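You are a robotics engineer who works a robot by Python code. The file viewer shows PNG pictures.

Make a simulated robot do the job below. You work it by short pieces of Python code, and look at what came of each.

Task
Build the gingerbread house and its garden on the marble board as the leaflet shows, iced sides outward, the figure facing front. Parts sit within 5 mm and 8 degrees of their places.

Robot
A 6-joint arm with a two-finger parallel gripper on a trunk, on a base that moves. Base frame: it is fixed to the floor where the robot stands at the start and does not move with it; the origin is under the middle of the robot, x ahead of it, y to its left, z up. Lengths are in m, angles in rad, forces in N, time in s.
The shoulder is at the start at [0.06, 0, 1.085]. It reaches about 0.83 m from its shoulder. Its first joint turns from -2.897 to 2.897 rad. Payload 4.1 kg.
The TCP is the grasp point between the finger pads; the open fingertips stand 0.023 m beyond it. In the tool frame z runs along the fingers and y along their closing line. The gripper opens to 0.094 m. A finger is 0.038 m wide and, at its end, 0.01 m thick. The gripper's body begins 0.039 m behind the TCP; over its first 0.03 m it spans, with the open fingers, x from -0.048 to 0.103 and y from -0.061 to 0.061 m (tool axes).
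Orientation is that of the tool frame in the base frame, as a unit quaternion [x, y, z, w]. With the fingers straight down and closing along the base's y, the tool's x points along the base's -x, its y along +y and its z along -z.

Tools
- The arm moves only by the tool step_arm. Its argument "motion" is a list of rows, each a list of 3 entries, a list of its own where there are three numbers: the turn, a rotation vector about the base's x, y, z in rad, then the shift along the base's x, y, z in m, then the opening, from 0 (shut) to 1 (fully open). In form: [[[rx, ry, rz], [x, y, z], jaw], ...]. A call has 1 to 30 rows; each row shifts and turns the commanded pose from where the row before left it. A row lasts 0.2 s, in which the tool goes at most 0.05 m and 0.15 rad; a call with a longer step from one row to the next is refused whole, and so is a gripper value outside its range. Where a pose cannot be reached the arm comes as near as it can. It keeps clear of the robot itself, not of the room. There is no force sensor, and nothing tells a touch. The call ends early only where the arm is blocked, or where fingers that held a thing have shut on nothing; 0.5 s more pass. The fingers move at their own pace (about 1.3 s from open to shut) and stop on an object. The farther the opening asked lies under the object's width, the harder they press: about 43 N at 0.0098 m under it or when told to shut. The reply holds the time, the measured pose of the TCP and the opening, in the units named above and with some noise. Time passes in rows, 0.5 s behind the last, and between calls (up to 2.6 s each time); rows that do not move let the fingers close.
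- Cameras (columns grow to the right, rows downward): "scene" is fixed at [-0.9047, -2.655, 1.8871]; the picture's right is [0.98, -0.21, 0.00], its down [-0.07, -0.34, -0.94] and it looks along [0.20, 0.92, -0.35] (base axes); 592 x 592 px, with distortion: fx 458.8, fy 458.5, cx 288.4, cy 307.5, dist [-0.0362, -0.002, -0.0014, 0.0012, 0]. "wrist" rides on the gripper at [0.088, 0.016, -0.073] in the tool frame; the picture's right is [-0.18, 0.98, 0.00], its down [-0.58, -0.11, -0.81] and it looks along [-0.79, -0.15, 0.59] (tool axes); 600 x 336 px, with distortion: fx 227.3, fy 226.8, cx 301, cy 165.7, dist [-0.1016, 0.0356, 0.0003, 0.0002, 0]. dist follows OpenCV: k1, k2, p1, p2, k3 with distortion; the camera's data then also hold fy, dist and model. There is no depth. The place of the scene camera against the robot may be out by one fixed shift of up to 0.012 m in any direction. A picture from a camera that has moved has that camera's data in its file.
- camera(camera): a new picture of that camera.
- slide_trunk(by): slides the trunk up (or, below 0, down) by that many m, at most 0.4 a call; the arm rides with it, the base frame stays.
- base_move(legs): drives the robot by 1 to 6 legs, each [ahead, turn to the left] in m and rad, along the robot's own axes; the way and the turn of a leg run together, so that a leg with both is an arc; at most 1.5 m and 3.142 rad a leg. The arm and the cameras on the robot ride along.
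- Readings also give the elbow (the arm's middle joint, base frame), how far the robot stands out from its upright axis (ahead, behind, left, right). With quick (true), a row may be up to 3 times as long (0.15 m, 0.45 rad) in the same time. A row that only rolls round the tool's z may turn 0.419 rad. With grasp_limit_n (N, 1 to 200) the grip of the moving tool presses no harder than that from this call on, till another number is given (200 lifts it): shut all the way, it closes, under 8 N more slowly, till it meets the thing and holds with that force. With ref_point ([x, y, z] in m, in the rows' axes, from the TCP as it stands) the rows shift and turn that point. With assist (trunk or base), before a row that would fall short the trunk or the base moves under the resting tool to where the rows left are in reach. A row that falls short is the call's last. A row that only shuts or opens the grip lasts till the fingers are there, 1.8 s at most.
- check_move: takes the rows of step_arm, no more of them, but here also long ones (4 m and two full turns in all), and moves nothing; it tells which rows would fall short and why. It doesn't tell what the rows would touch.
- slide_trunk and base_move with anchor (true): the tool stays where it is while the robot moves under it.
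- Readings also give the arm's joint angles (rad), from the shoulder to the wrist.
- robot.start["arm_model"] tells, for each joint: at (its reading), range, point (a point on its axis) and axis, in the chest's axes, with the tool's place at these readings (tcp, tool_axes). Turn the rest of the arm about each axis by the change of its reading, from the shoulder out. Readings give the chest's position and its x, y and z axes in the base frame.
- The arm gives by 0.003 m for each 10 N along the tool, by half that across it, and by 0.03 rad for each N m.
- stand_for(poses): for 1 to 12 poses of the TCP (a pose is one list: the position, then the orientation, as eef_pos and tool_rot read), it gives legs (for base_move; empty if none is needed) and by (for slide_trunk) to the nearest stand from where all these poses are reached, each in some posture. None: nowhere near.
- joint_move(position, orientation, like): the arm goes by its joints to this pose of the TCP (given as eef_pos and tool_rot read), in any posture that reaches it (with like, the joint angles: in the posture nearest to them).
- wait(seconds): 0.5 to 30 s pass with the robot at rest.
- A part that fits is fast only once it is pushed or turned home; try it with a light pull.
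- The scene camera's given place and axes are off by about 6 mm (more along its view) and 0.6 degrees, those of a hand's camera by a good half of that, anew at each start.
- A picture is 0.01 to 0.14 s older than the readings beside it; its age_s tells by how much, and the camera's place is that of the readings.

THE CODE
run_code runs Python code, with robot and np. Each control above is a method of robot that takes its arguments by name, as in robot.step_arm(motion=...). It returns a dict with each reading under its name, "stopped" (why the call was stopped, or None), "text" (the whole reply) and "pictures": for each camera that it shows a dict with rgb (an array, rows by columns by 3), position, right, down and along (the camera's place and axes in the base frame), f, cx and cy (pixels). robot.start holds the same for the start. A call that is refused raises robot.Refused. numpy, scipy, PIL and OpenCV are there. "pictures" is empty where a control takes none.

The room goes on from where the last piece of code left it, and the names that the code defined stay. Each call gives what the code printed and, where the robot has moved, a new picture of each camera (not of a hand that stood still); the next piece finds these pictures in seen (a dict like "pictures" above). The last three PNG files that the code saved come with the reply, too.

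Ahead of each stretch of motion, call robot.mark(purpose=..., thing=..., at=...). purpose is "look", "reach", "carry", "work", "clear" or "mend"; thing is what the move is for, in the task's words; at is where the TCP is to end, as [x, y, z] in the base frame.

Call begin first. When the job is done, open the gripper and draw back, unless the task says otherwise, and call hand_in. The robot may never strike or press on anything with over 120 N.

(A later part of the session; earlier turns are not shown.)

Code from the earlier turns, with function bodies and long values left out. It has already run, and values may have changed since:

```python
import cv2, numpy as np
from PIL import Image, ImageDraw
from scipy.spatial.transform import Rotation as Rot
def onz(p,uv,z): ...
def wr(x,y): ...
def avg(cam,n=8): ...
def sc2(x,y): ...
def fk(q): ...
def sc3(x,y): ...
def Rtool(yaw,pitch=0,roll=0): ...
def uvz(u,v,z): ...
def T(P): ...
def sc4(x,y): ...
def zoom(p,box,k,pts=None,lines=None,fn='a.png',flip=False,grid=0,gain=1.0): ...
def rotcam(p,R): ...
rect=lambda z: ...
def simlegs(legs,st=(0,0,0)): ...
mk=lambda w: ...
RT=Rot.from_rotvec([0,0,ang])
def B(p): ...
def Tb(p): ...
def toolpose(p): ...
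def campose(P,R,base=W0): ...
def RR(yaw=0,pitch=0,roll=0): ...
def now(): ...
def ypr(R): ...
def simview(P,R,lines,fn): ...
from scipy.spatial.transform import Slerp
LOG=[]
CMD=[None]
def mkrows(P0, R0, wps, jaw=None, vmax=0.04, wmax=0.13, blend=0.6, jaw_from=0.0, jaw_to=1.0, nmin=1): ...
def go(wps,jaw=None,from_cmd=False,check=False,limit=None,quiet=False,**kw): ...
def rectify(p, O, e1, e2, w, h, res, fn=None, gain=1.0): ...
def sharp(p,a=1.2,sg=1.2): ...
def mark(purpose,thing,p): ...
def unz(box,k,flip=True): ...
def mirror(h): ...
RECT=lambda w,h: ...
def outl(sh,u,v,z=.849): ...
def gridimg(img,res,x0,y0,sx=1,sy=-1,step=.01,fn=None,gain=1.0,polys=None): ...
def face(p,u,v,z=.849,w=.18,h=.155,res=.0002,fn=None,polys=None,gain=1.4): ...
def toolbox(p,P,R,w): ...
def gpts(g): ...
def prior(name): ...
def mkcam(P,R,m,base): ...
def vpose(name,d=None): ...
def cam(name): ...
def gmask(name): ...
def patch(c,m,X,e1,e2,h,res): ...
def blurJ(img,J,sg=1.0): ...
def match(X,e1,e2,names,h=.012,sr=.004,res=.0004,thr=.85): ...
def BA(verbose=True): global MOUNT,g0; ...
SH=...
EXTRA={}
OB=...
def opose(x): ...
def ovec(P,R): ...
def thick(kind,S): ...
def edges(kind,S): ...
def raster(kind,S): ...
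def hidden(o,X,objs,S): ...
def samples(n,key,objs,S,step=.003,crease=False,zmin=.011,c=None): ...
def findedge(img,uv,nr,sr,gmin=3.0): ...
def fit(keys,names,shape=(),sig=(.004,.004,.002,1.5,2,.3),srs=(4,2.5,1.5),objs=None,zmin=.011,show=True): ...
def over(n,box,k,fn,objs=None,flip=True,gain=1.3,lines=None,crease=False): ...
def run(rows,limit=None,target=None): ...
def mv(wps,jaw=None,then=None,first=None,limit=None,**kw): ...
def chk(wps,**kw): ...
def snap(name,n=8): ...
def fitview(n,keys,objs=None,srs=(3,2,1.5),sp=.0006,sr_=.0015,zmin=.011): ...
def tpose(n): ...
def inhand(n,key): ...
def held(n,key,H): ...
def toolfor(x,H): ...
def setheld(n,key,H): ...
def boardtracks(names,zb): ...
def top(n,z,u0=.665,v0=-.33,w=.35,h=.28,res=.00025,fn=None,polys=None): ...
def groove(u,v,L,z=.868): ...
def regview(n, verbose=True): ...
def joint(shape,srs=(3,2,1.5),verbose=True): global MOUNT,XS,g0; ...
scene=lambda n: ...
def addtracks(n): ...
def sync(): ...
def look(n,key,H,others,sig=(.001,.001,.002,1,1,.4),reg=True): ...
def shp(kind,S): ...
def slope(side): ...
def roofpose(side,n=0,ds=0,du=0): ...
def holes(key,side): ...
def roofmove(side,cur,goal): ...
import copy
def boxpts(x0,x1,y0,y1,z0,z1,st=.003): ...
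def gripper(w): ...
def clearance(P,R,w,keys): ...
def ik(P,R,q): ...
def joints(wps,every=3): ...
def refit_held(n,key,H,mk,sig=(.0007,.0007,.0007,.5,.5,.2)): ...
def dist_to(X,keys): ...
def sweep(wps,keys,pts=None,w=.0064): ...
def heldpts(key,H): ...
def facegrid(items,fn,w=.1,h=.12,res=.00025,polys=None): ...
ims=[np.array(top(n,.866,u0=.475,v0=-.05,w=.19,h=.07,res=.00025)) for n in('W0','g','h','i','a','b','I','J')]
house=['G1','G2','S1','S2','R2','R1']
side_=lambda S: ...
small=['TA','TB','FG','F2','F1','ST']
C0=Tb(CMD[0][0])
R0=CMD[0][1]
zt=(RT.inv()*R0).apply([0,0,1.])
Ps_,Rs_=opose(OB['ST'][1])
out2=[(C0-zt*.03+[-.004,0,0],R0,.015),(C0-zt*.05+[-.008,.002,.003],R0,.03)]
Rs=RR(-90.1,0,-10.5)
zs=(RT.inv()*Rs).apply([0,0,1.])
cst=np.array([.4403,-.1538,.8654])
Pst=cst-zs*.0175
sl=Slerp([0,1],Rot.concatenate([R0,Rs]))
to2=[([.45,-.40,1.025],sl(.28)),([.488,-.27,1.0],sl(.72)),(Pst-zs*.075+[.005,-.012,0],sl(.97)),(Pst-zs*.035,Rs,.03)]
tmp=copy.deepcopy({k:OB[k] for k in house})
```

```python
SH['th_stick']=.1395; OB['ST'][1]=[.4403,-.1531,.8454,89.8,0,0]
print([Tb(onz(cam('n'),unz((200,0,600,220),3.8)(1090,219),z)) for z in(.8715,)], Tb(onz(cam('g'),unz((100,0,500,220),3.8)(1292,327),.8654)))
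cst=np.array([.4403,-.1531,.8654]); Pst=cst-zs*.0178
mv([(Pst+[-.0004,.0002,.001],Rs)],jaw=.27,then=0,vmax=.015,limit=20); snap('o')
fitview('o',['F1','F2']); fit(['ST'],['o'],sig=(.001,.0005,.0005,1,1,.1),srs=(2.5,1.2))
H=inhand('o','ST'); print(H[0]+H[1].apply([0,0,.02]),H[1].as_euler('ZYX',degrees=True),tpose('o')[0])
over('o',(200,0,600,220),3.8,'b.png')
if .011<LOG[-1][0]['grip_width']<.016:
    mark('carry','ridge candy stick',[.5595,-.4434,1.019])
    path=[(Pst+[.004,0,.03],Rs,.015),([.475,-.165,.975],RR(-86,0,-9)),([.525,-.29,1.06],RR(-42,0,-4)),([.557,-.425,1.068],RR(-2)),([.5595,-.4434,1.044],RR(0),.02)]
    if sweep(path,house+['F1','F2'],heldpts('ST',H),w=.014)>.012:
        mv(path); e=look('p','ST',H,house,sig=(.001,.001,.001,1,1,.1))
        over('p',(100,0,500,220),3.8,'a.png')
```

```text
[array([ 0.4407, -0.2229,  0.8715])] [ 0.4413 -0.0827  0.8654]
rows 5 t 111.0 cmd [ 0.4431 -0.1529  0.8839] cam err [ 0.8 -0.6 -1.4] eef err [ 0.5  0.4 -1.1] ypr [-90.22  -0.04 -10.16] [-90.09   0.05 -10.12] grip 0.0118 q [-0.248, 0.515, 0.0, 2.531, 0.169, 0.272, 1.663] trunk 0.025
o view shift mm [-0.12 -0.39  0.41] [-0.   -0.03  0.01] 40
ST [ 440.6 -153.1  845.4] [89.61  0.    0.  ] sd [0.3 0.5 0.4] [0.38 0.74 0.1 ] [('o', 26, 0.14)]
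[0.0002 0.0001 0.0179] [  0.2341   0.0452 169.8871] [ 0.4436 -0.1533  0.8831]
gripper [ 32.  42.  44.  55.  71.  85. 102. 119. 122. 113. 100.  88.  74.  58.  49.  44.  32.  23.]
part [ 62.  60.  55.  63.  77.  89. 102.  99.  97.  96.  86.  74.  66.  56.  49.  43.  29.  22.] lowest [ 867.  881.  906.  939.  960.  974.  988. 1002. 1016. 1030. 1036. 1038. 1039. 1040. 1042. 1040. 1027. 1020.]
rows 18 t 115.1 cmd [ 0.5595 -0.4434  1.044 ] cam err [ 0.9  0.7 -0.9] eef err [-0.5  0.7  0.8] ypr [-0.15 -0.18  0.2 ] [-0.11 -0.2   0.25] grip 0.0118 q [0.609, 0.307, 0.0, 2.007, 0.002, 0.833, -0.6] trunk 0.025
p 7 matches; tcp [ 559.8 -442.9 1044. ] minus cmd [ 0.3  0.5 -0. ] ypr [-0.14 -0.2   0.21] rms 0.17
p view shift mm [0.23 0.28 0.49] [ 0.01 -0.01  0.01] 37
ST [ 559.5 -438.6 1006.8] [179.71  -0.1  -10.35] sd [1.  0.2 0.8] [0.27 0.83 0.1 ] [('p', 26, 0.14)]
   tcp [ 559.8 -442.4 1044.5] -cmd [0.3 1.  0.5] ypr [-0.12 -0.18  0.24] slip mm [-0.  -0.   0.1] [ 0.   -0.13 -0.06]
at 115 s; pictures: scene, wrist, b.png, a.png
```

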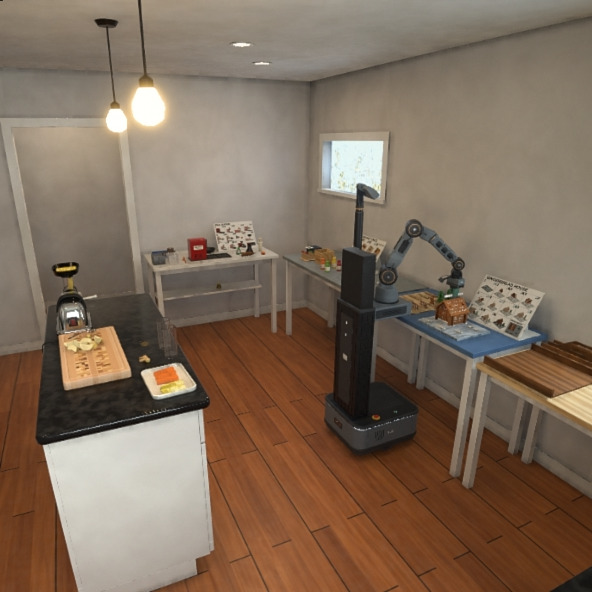

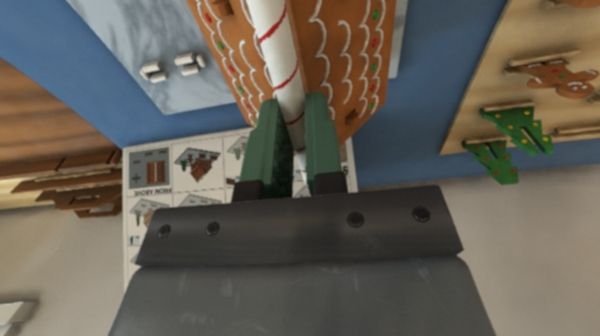

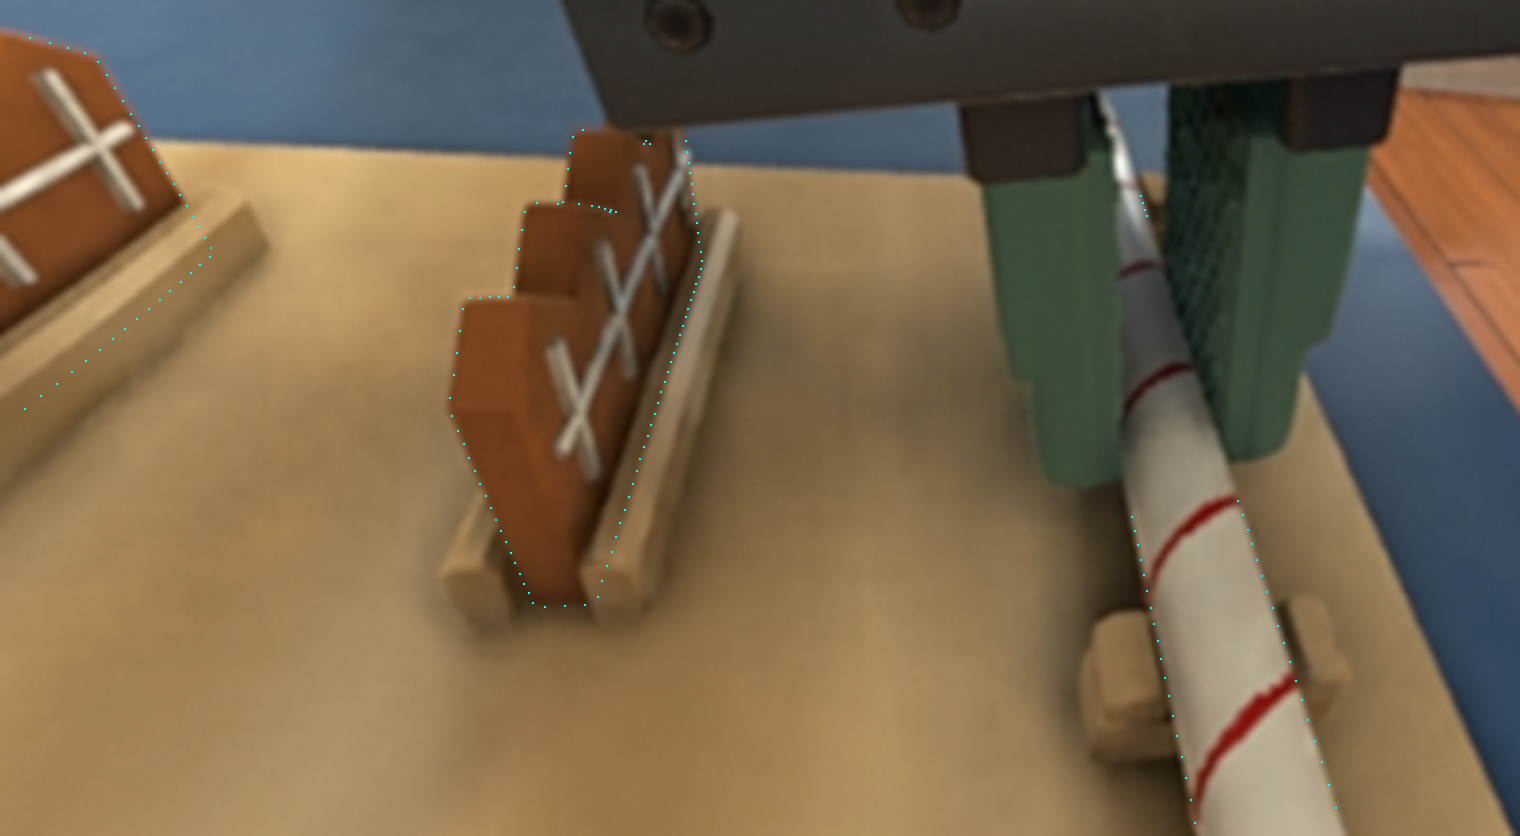

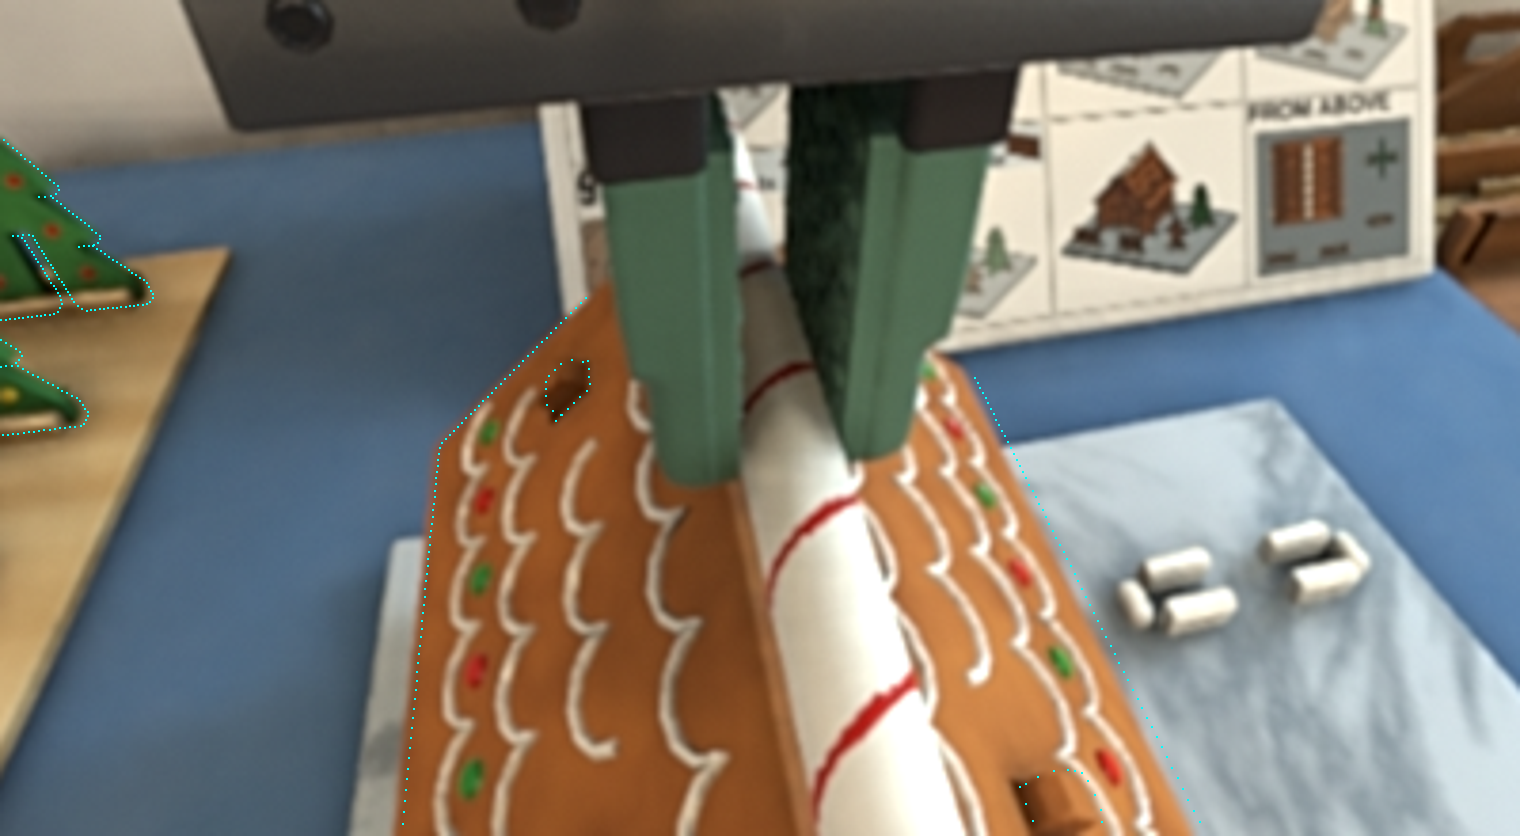

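```python
mv([([.5594,-.4440,1.028],RR(.05,.1,-.1),.009),([.5594,-.4440,1.0192],RR(.05,.1,-.1),.005)])
e=look('q','ST',H,house,sig=(.001,.001,.001,1,1,.1))
over('q',(100,0,500,220),3.8,'a.png')
```

```text
rows 5 t 116.5 cmd [ 0.5594 -0.444   1.0192] cam err [-0.8  1.   1. ] eef err [-0.1  1.1  0.3] ypr [-0.03  0.26  0.16] [0.12 0.25 0.2 ] grip 0.0118 q [0.613, 0.351, 0.0, 2.03, 0.007, 0.759, -0.611] trunk 0.025
q 8 matches; tcp [ 558.9 -443.1 1020.1] minus cmd [-0.5  0.9  0.9] ypr [0.01 0.26 0.14] rms 0.21
q view shift mm [ 0.25 -0.08  1.03] [ 0.01 -0.02  0.03] 49
ST [ 559.2 -439.2  983.5] [179.88   0.05 -10.3 ] sd [1.  0.2 0.7] [0.27 0.83 0.1 ] [('q', 26, 0.13)]
   tcp [ 559.3 -443.  1020.9] -cmd [-0.1  1.   1.7] ypr [0.08 0.27 0.19] slip mm [-0.   0.  -0.3] [-0.    0.17 -0.04]
at 117 s; pictures: scene, wrist, a.png
```

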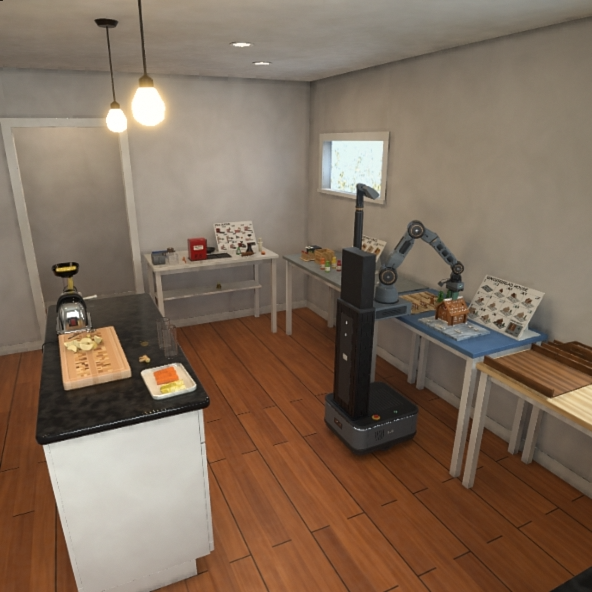

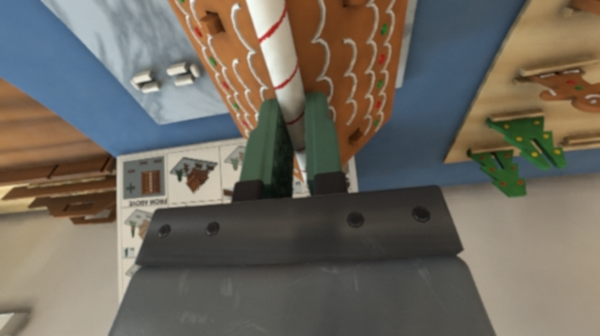

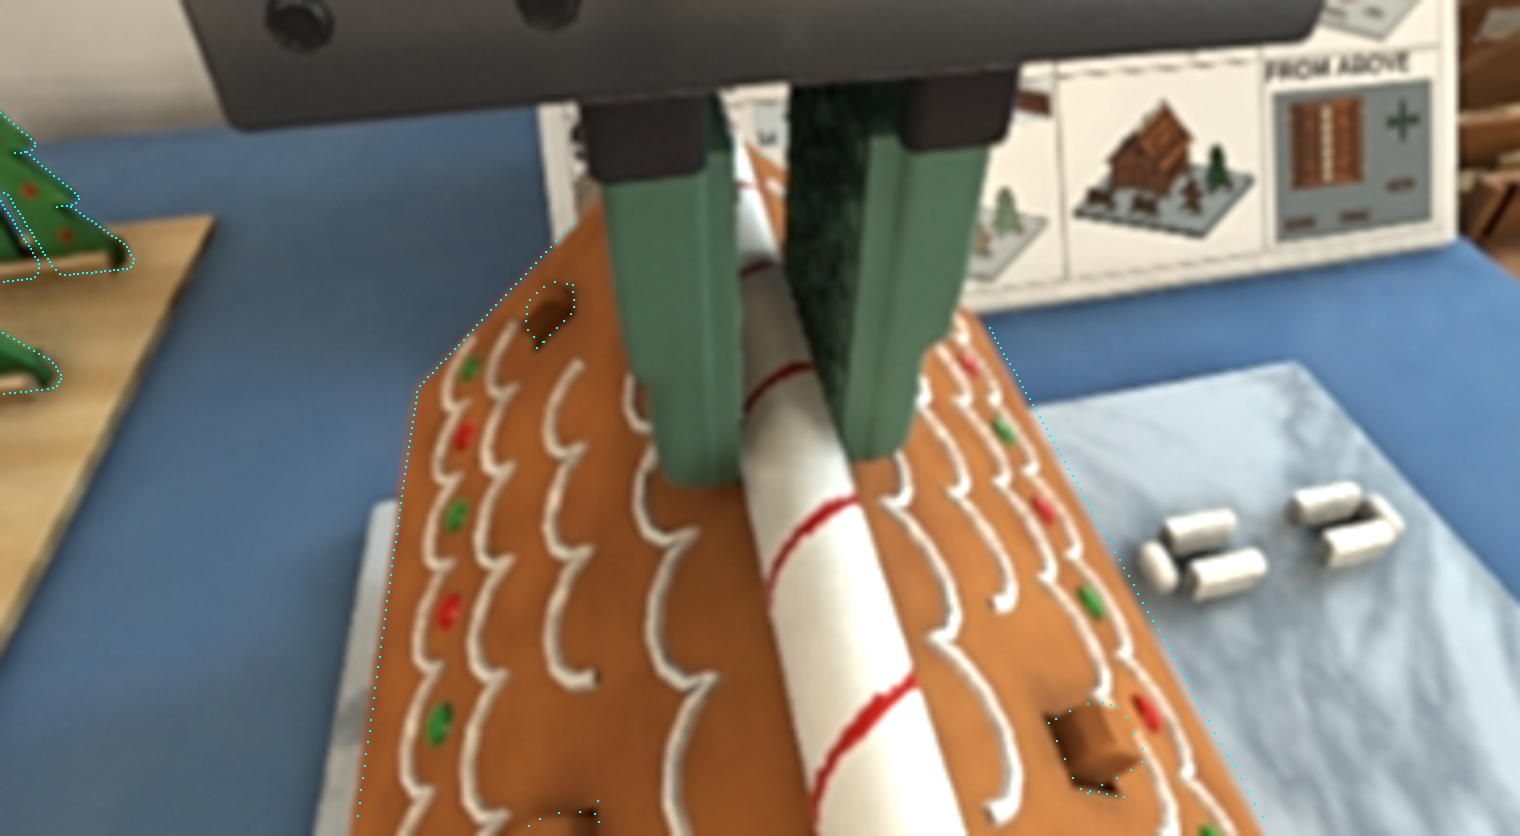

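```python
mark('clear','ridge candy stick',[.562,-.436,1.06])
mv([([.5594,-.4440,1.04],RR(0),.015),([.563,-.434,1.06],RR(-3),.03)],first=.2,jaw=.4); snap('r')
OB['ST'][1]=[.5593,-.4433,.9795,180,0,0]
mark('reach','tree half with the upper slot',[.7358,-.1584,.938])
mv([([.66,-.28,1.05],RR(-50)),([.73,-.168,1.005],RR(-88)),([.7358,-.1584,.98],RR(-90),.03)]); snap('s')
regview('r'); tmp=copy.deepcopy(OB); fit(['ST','R1','R2'],['r'],objs=tmp,sig=(.001,.001,.001,.7,1.5,.3),srs=(4,2,1.5))
fitview('s',['TA','TB','FG','F2','F1']); print(Tb(vpose('s')[0]-CMD[0][0])*1e3,ypr(vpose('s')[1]))
over('r',(100,0,500,220),3.8,'a.png',objs=tmp); over('s',(0,0,600,260),2.6,'b.png')
ims=[np.array(top(n,.868,u0=.615,v0=-.55,w=.12,h=.06,res=.00025)) for n in('W1','H','K','L','P','R','S','V','q')]
Image.fromarray(np.vstack([np.hstack(ims[i:i+3]) for i in(0,3,6)])).save('c.png')
```

```text
rows 5 t 118.2 cmd [ 0.563 -0.434  1.06 ] cam err [ 0.1 -0.4 -1. ] eef err [-0.4 -0.1 -0.6] ypr [-3.1   0.04 -0.27] [-3.11 -0.02 -0.23] grip 0.0376 q [0.585, 0.269, 0.0, 2.007, -0.005, 0.864, -0.52] trunk 0.025
rows 14 t 121.6 cmd [ 0.7358 -0.1584  0.98  ] cam err [ 2.3 -0.1 -0.6] eef err [-0.   0.5  0. ] ypr [-89.99  -0.11  -0.03] [-89.9  -0.    0. ] grip 0.0376 q [-0.106, 0.71, 0.0, 1.571, 0.002, 0.862, 1.682] trunk 0.025
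r 5 matches; tcp [ 563.1 -434.2 1059.5] minus cmd [ 0.1 -0.2 -0.5] ypr [-3.08  0.04 -0.29] rms 0.18
ST [ 559.2 -442.6  981.1] [180.13   0.02   0.04] sd [0.8 0.2 0.7] [0.24 0.89 0.3 ] [('r', 86, 0.26)]
R1 [ 559.3 -369.6  924.3] [-89.62  44.18  -0.22] sd [0.8 0.7 0.8] [0.61 0.65 0.3 ] [('r', 10, 0.16)]
R2 [ 559.1 -517.4  925.2] [89.96 46.18  0.03] sd [0.8 0.7 0.9] [0.32 0.68 0.29] [('r', 20, 0.23)]
s view shift mm [-0.02 -0.58  0.21] [-0.02  0.14  0.07] 289
[ 0.9847 -0.3257 -0.0338] [-89.8736  -0.0342  -0.1539]
at 122 s; pictures: scene, wrist, a.png, b.png, c.png
```

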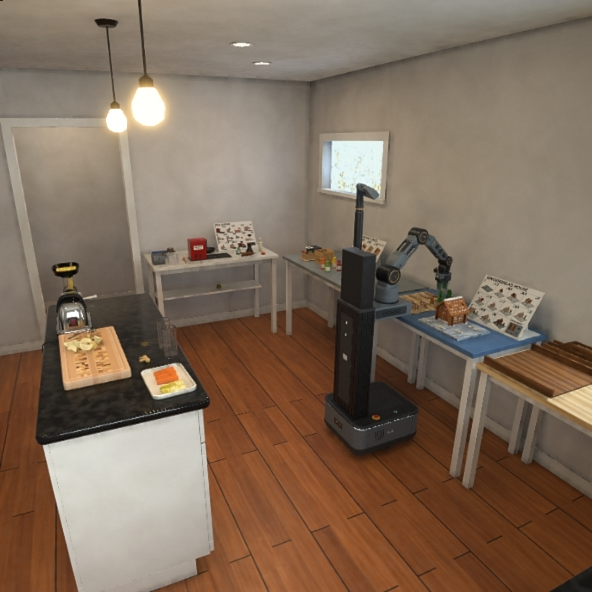

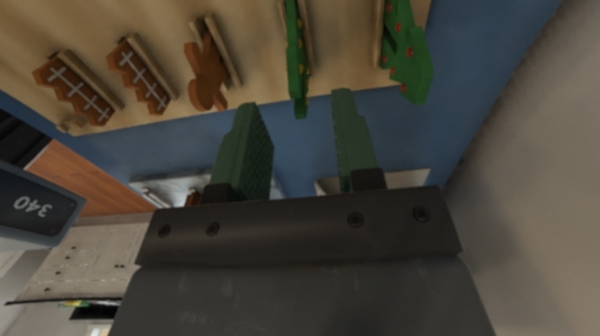

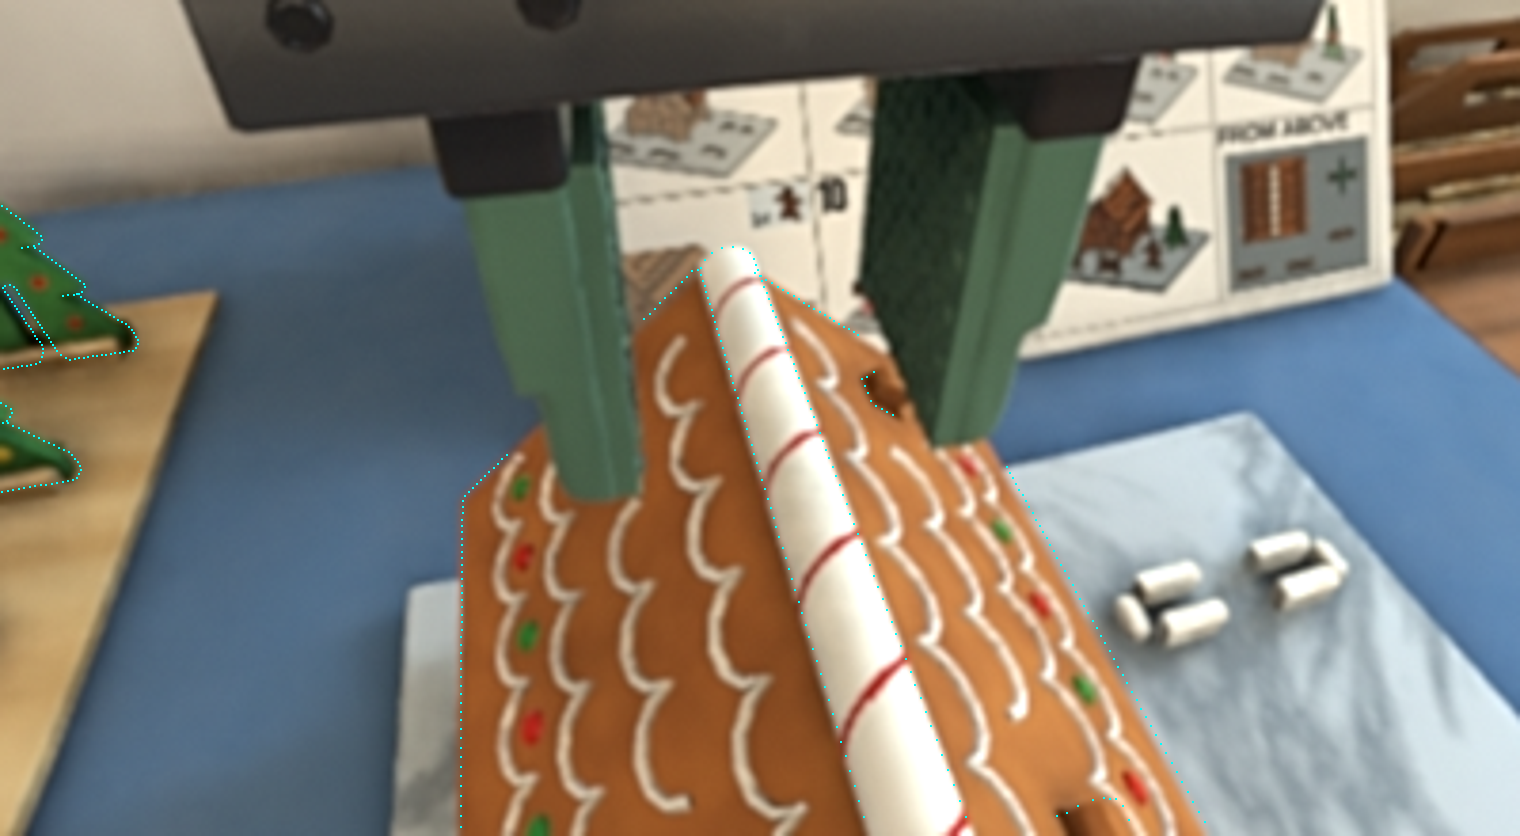

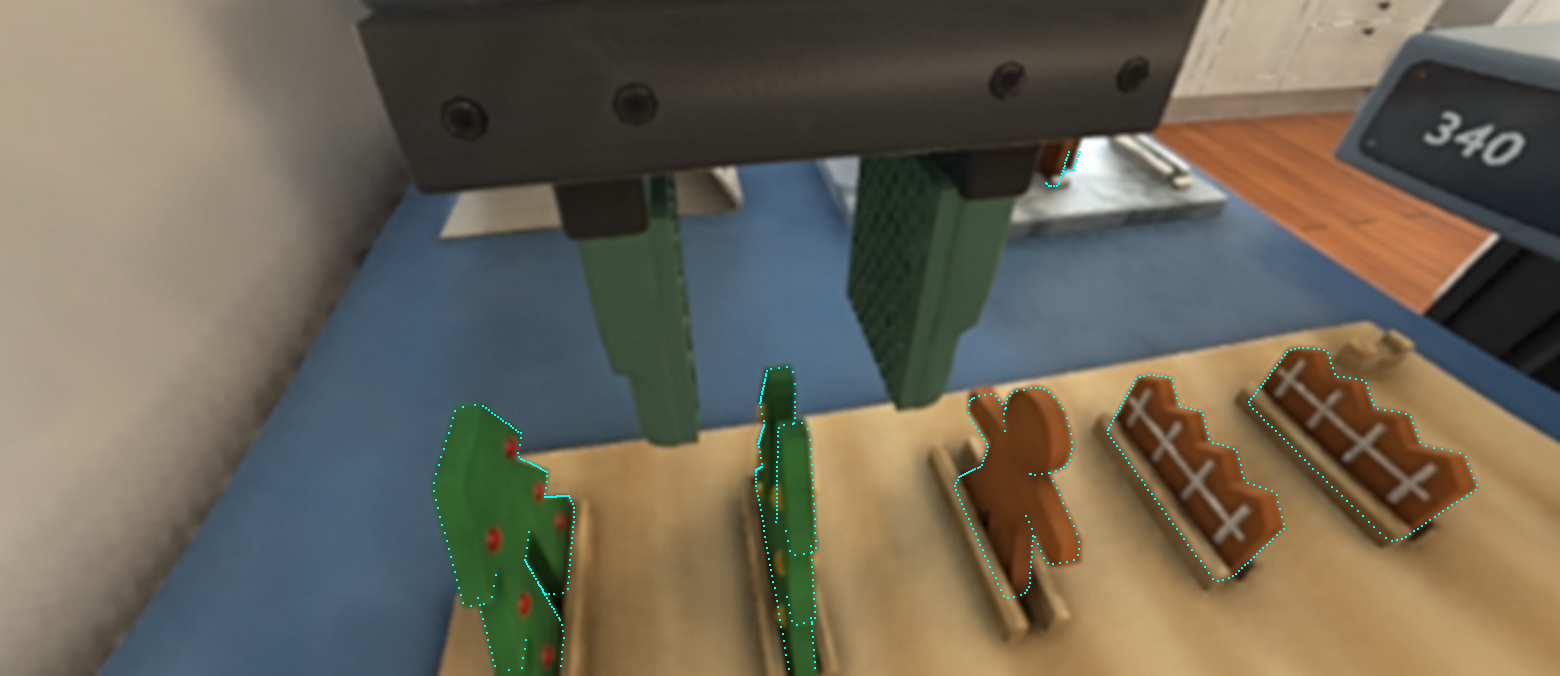

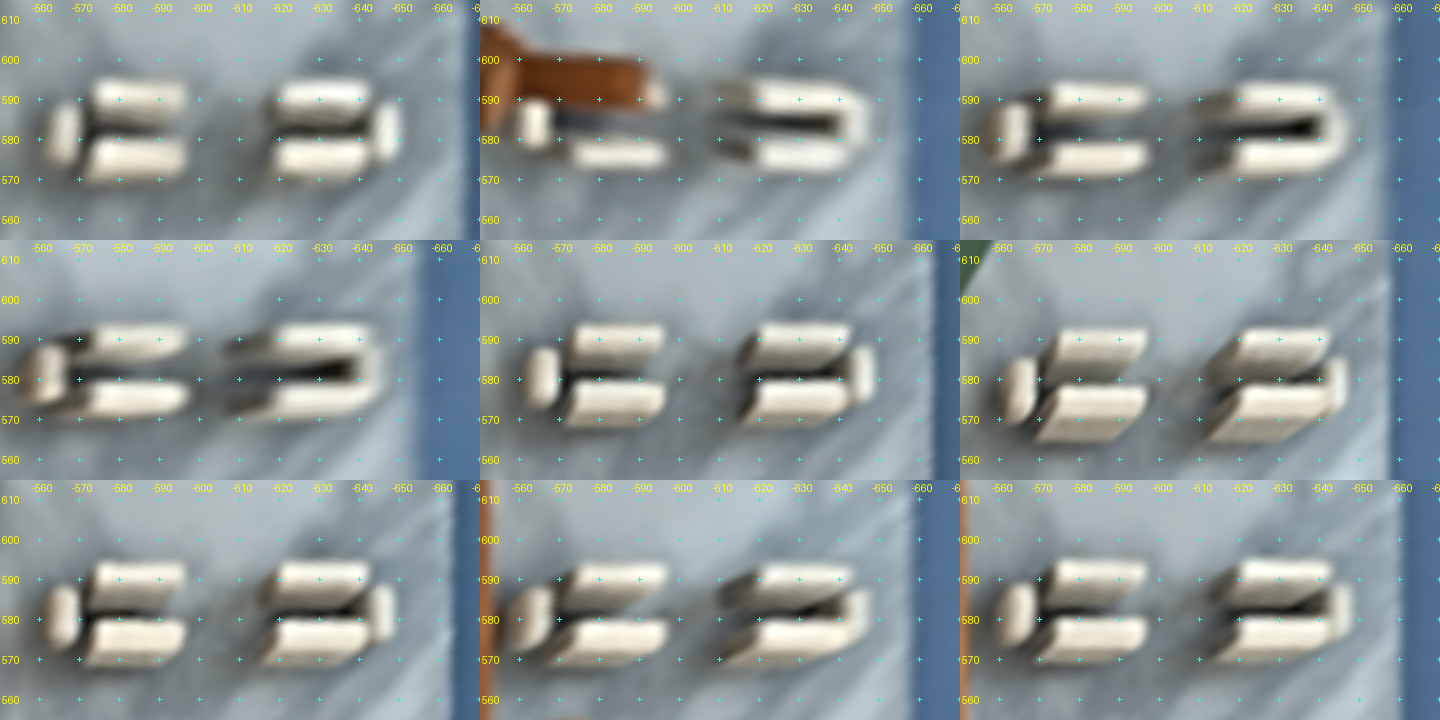

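```python
for k in('ST','R1','R2'): OB[k]=tmp[k]
mv([([.7350,-.1581,.938],RR(-90.1))],jaw=.22,then=0,vmax=.02); snap('t')
fitview('t',['TB','FG','F2','F1']); fit(['TA'],['t'],sig=(.001,.0003,.0003,1,1,.1),srs=(2,1.2))
H=inhand('t','TA'); print(H[0],H[1].as_euler('ZYX',degrees=True),tpose('t')[0])
tgt=[.5833,-.6081,.8567,-.1,0,0]; Pt,Rt=toolfor(tgt,H); print(Pt,ypr(Rt))
path=[([.735,-.1581,.968],RR(-90),.025),([.728,-.19,1.02],RR(-90)),([.675,-.43,1.07],RR(-90)),([.65,-.55,1.06],RR(-90)),([.588,-.605,1.02],RR(-90)),([.5833,Pt[1],.976],RR(-90.1),.025)]
if .005<LOG[-1][0]['grip_width']<.008 and sweep(path,house,heldpts('TA',H))>.015:
    mark('carry','tree half with the upper slot',Pt); mv(path)
    e=look('u','TA',H,[],sig=(.001,.0004,.0004,1,1,.1))
    over('u',(100,0,500,220),3.8,'a.png',lines=groove(.5833,-.6081,.068))
    print(clearance(Pt,Rt,.02,house))
```

```text
rows 5 t 123.8 cmd [ 0.735  -0.1581  0.938 ] cam err [ 1.1 -1.7 -0. ] eef err [-0.7  0.4  0. ] ypr [-89.98   0.03  -0.15] [-89.9    0.07  -0.09] grip 0.0065 q [-0.106, 0.789, 0.0, 1.576, 0.0, 0.778, 1.682] trunk 0.025
t view shift mm [ 0.39 -0.51 -0.3 ] [-0.01  0.18  0.06] 211
TA [ 735.1 -158.2  849.3] [ 0.34 -0.04 -0.04] sd [0.5 0.3 0.3] [0.85 0.44 0.1 ] [('t', 16, 0.17)]
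[0.001  0.0001 0.0884] [  89.7792    0.3333 -179.9883] [ 0.7355 -0.1591  0.9377]
[ 0.5837 -0.609   0.9451] [-90.3208   0.0129  -0.3333]
gripper [163. 171. 178. 172. 147. 124. 101.  79.  59.  55.  52.  60.  78.  84.  92.  83.  66.  55.]
part [173. 172. 171. 147. 114.  88.  68.  54.  45.  37.  28.  22.  24.  30.  37.  48.  54.  57.] lowest [861. 888. 918. 936. 944. 951. 959. 967. 974. 980. 978. 975. 971. 958. 942. 922. 899. 888.]
rows 18 t 127.8 cmd [ 0.5833 -0.609   0.976 ] cam err [-1.3 -0.2 -0.2] eef err [-1.6 -0.1 -0.9] ypr [-89.95  -0.09   0.02] [-89.9   -0.07   0.09] grip 0.0064 q [0.846, 0.766, 0.0, 1.48, 0.002, 0.895, 0.728] trunk 0.025
u 15 matches; tcp [ 582.2 -609.4  976. ] minus cmd [-1.1 -0.3 -0. ] ypr [-90.02  -0.07   0.12] rms 0.38
TA [ 582.4 -608.1  887.5] [ 0.1  -0.39  0.08] sd [0.5 0.3 0.4] [0.83 0.39 0.1 ] [('u', 19, 0.14)]
   tcp [ 582.2 -609.4  976. ] -cmd [-1.1 -0.3 -0. ] ypr [-90.02  -0.07   0.12] slip mm [ 0.1 -0.   0.1] [ 0.06 -0.01  0.09]
{'finger+': (0.0704, 'R2'), 'finger-': (0.0704, 'R2'), 'body': (0.0835, 'R2'), 'camera': (0.0303, 'G2')}
at 128 s; pictures: scene, wrist, a.png
```

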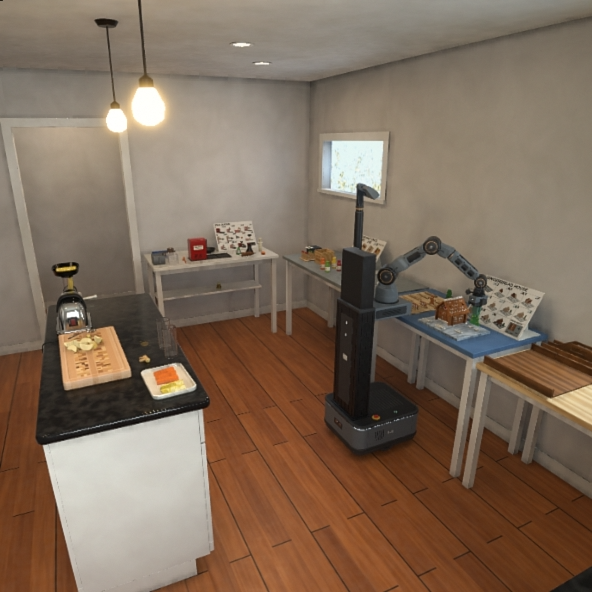

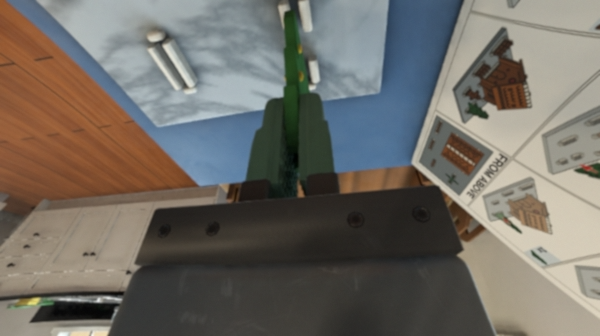

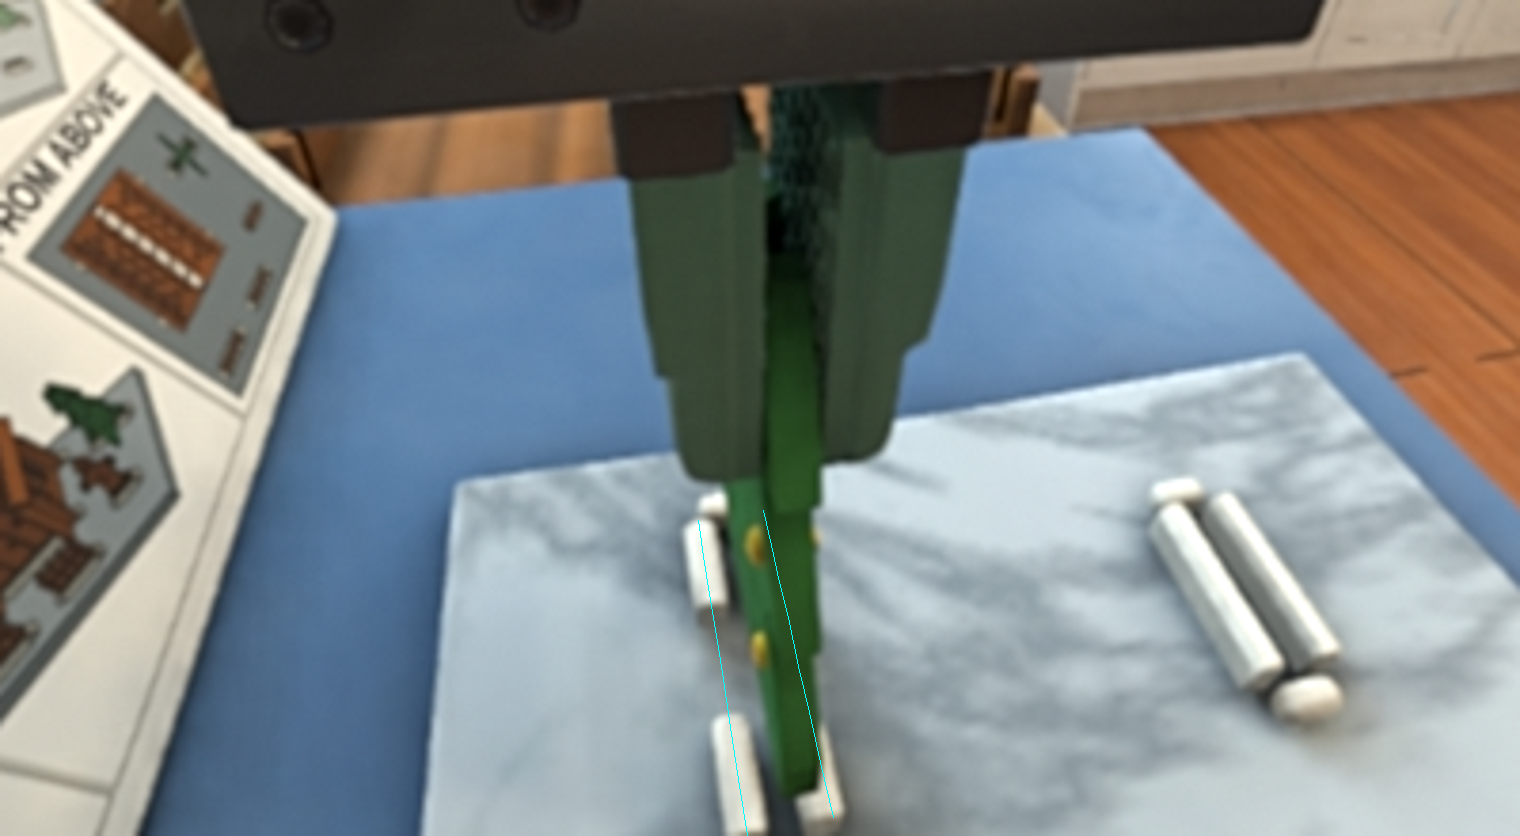

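```python
mv([([.5841,-.609,.962],RR(-90.1),.011),([.5841,-.609,.9438],RR(-90.1),.007)])
e=look('v','TA',H,[],sig=(.001,.001,.002,1,1,.3))
over('v',(100,0,500,220),3.8,'a.png',lines=groove(.5833,-.6081,.068))
ims=[np.array(top(n,.868,u0=.50,v0=-.55,w=.12,h=.06,res=.00025)) for n in('E','F','G','M','u','v')]
Image.fromarray(np.vstack([np.hstack(ims[i:i+3]) for i in(0,3)])).save('b.png')
ims=[np.array(top(n,.868,u0=.455,v0=-.335,w=.22,h=.06,res=.0003)) for n in('W0','F','G','j','k','m','K','L')]
Image.fromarray(np.vstack([np.hstack(ims[i:i+2]) for i in(0,2,4,6)])).save('c.png')
```

```text
rows 5 t 129.0 cmd [ 0.5841 -0.609   0.9438] cam err [ 1.1 -0.9  1.6] eef err [-0.2  0.2  1. ] ypr [-89.87   0.06  -0.05] [-89.9    0.09   0.07] grip 0.0064 q [0.843, 0.827, 0.0, 1.475, 0.002, 0.84, 0.733] trunk 0.025
v 14 matches; tcp [ 583.9 -609.1  945.6] minus cmd [-0.2 -0.1  1.8] ypr [-90.05   0.08   0.05] rms 0.38
TA [ 583.9 -607.9  857.4] [ 0.28 -0.07 -0.05] sd [0.6 0.8 1.3] [0.87 0.43 0.29] [('v', 20, 0.32)]
   tcp [ 583.9 -609.1  945.6] -cmd [-0.2 -0.1  1.8] ypr [-90.05   0.08   0.05] slip mm [ 0.4 -0.1 -0.1] [ 0.31  0.02 -0.11]
at 129 s; pictures: scene, wrist, a.png, b.png, c.png
```

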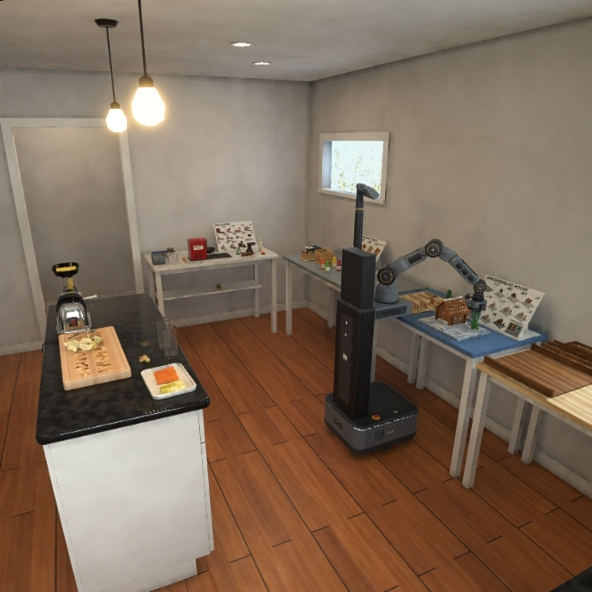

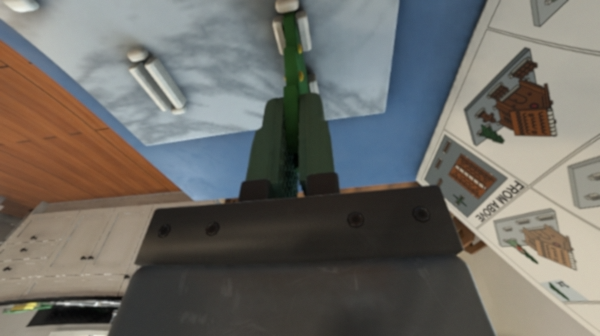

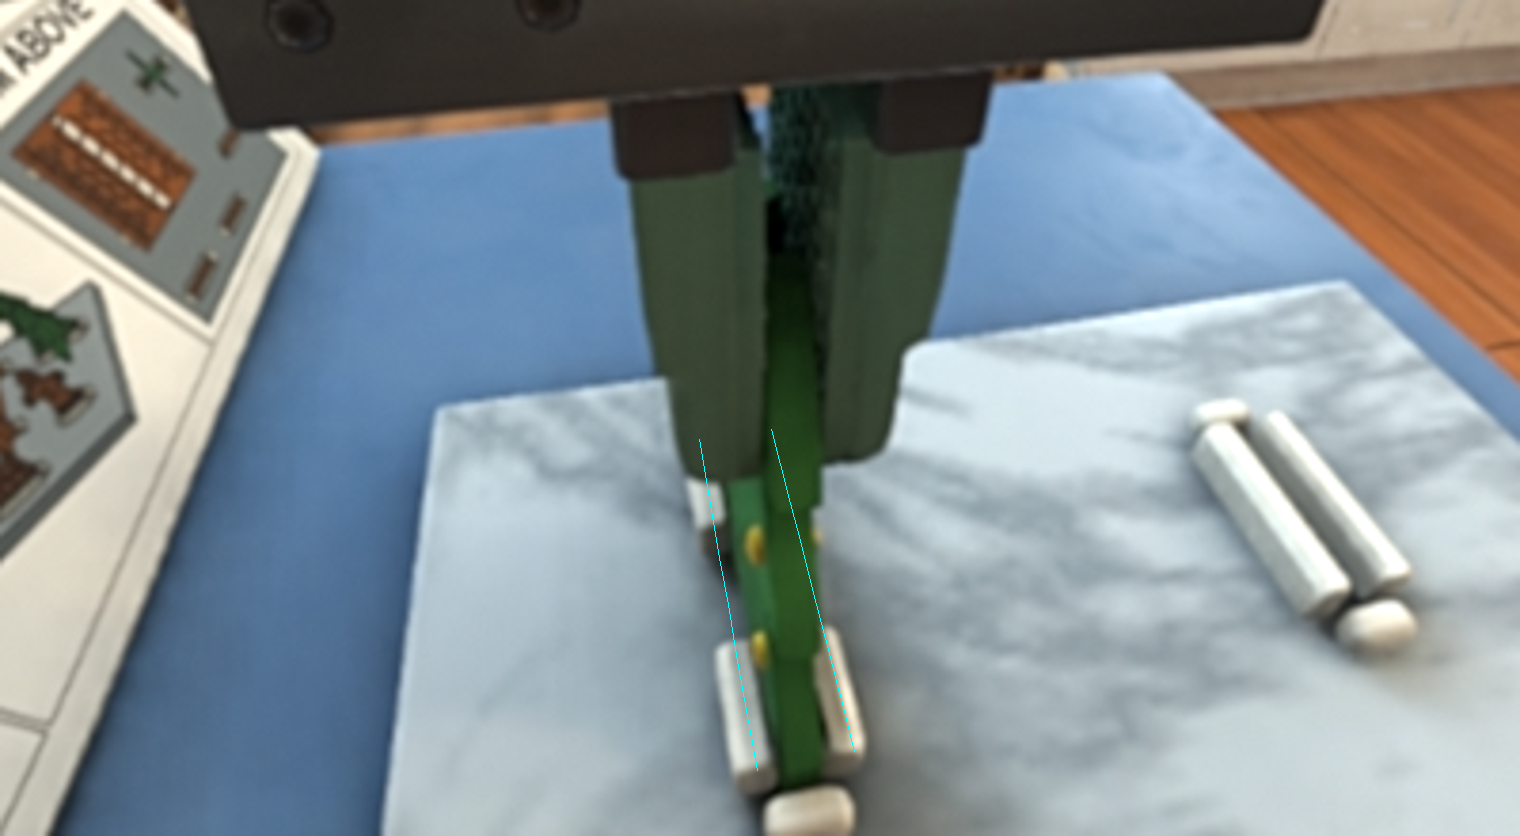

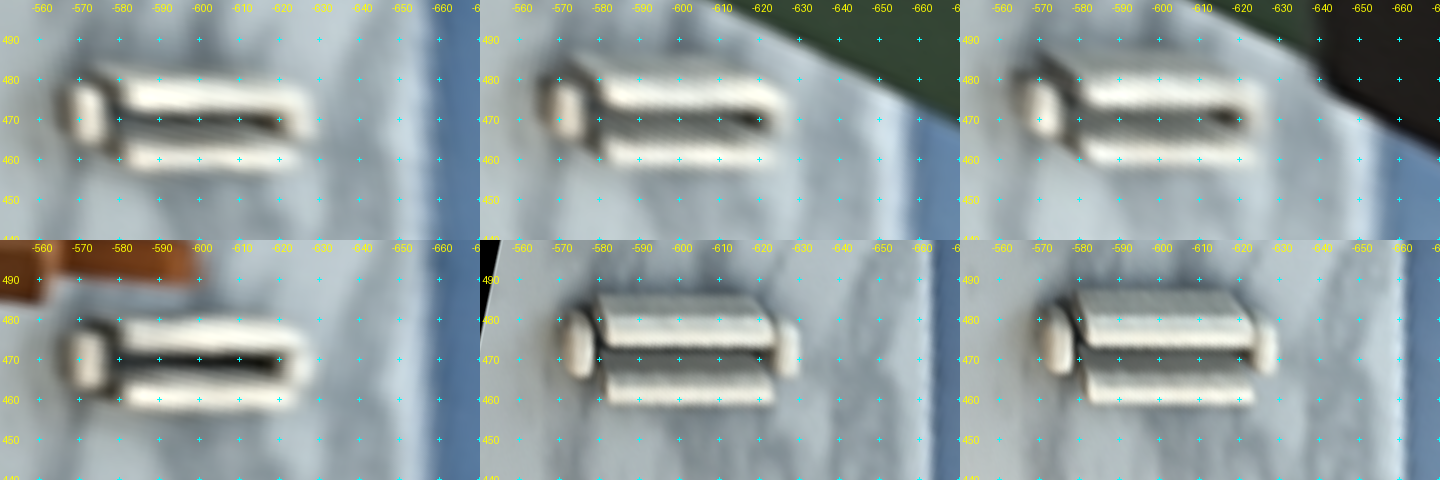

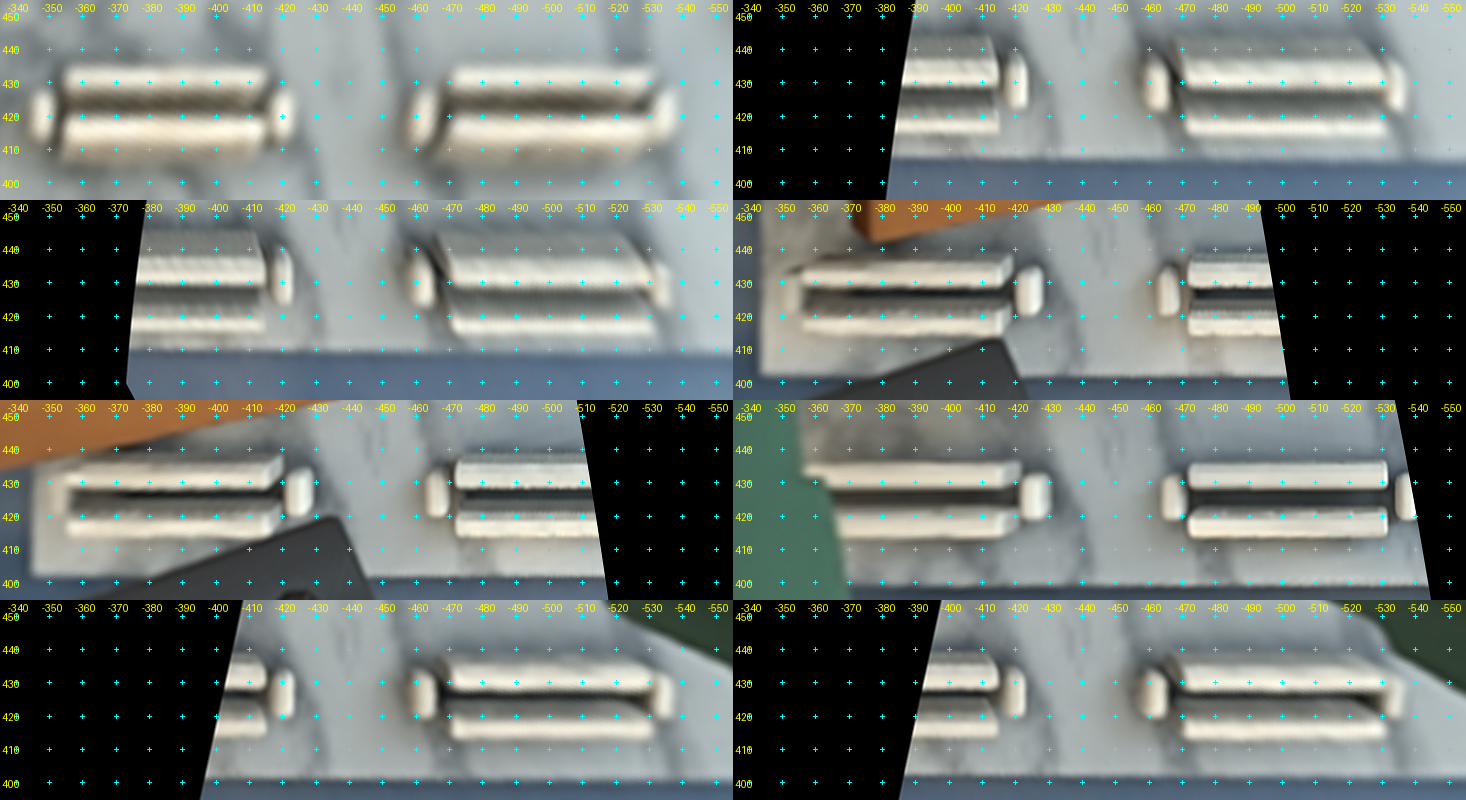

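```python
mark('clear','tree half with the upper slot',[.586,-.604,1.0])
mv([([.5838,-.609,.975],RR(-90),.025),([.587,-.604,1.003],RR(-90))],first=.22,jaw=.4); snap('w')
OB['TA'][1]=[.5836,-.608,.8567,0,0,0]
path=[([.61,-.55,1.058],RR(-90)),([.67,-.38,1.058],RR(-90)),([.80,-.175,1.01],RR(-90)),([.8092,-.1584,.98],RR(-90.1),.03)]
if sweep(path,house+['TA'],w=.04)>.015:
    mark('reach','tree half with the lower slot',[.8099,-.1586,.944]); mv(path); snap('x')
    fitview('x',['TB','FG','F2','F1']); print(Tb(vpose('x')[0]-CMD[0][0])*1e3,ypr(vpose('x')[1]))
    over('x',(0,0,450,200),3.4,'b.png')
regview('w'); fit(['TA'],['w'],sig=(.001,.0005,.0005,1,3,.1),srs=(3,1.5)); over('w',(100,0,500,220),3.8,'a.png')
```

```text
rows 5 t 130.9 cmd [ 0.587 -0.604  1.003] cam err [ 1.5 -0.4 -1.5] eef err [ 0.4  0.3 -0.2] ypr [-89.99  -0.     0.09] [-89.9    0.09   0.07] grip 0.0374 q [0.833, 0.719, 0.0, 1.477, 0.002, 0.946, 0.744] trunk 0.025
gripper [ 44.  73.  68.  48.  38.  38.  50.  74.  99. 126. 154. 184. 208. 212. 212.]
rows 15 t 134.2 cmd [ 0.8092 -0.1584  0.98  ] cam err [ 0.9  1.3 -0.8] eef err [ 1.6  1.8 -1.1] ypr [-90.08  -0.01  -0.01] [-89.9    0.16  -0.02] grip 0.0374 q [-0.094, 0.937, 0.0, 1.152, -0.002, 1.054, 1.672] trunk 0.025
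x view shift mm [ 0.84 -0.73  0.35] [-0.02  0.17  0.07] 197
[ 2.1449  0.8626 -0.6286] [-89.9238   0.099   -0.1847]
w 13 matches; tcp [ 587.4 -603.8 1002.5] minus cmd [ 0.4  0.2 -0.5] ypr [-90.01   0.02   0.09] rms 0.34
TA [ 583.7 -608.6  857.1] [0.44 0.08 0.01] sd [0.3 0.3 0.4] [0.29 0.23 0.1 ] [('w', 80, 0.24)]
at 134 s; pictures: scene, wrist, b.png, a.png
```

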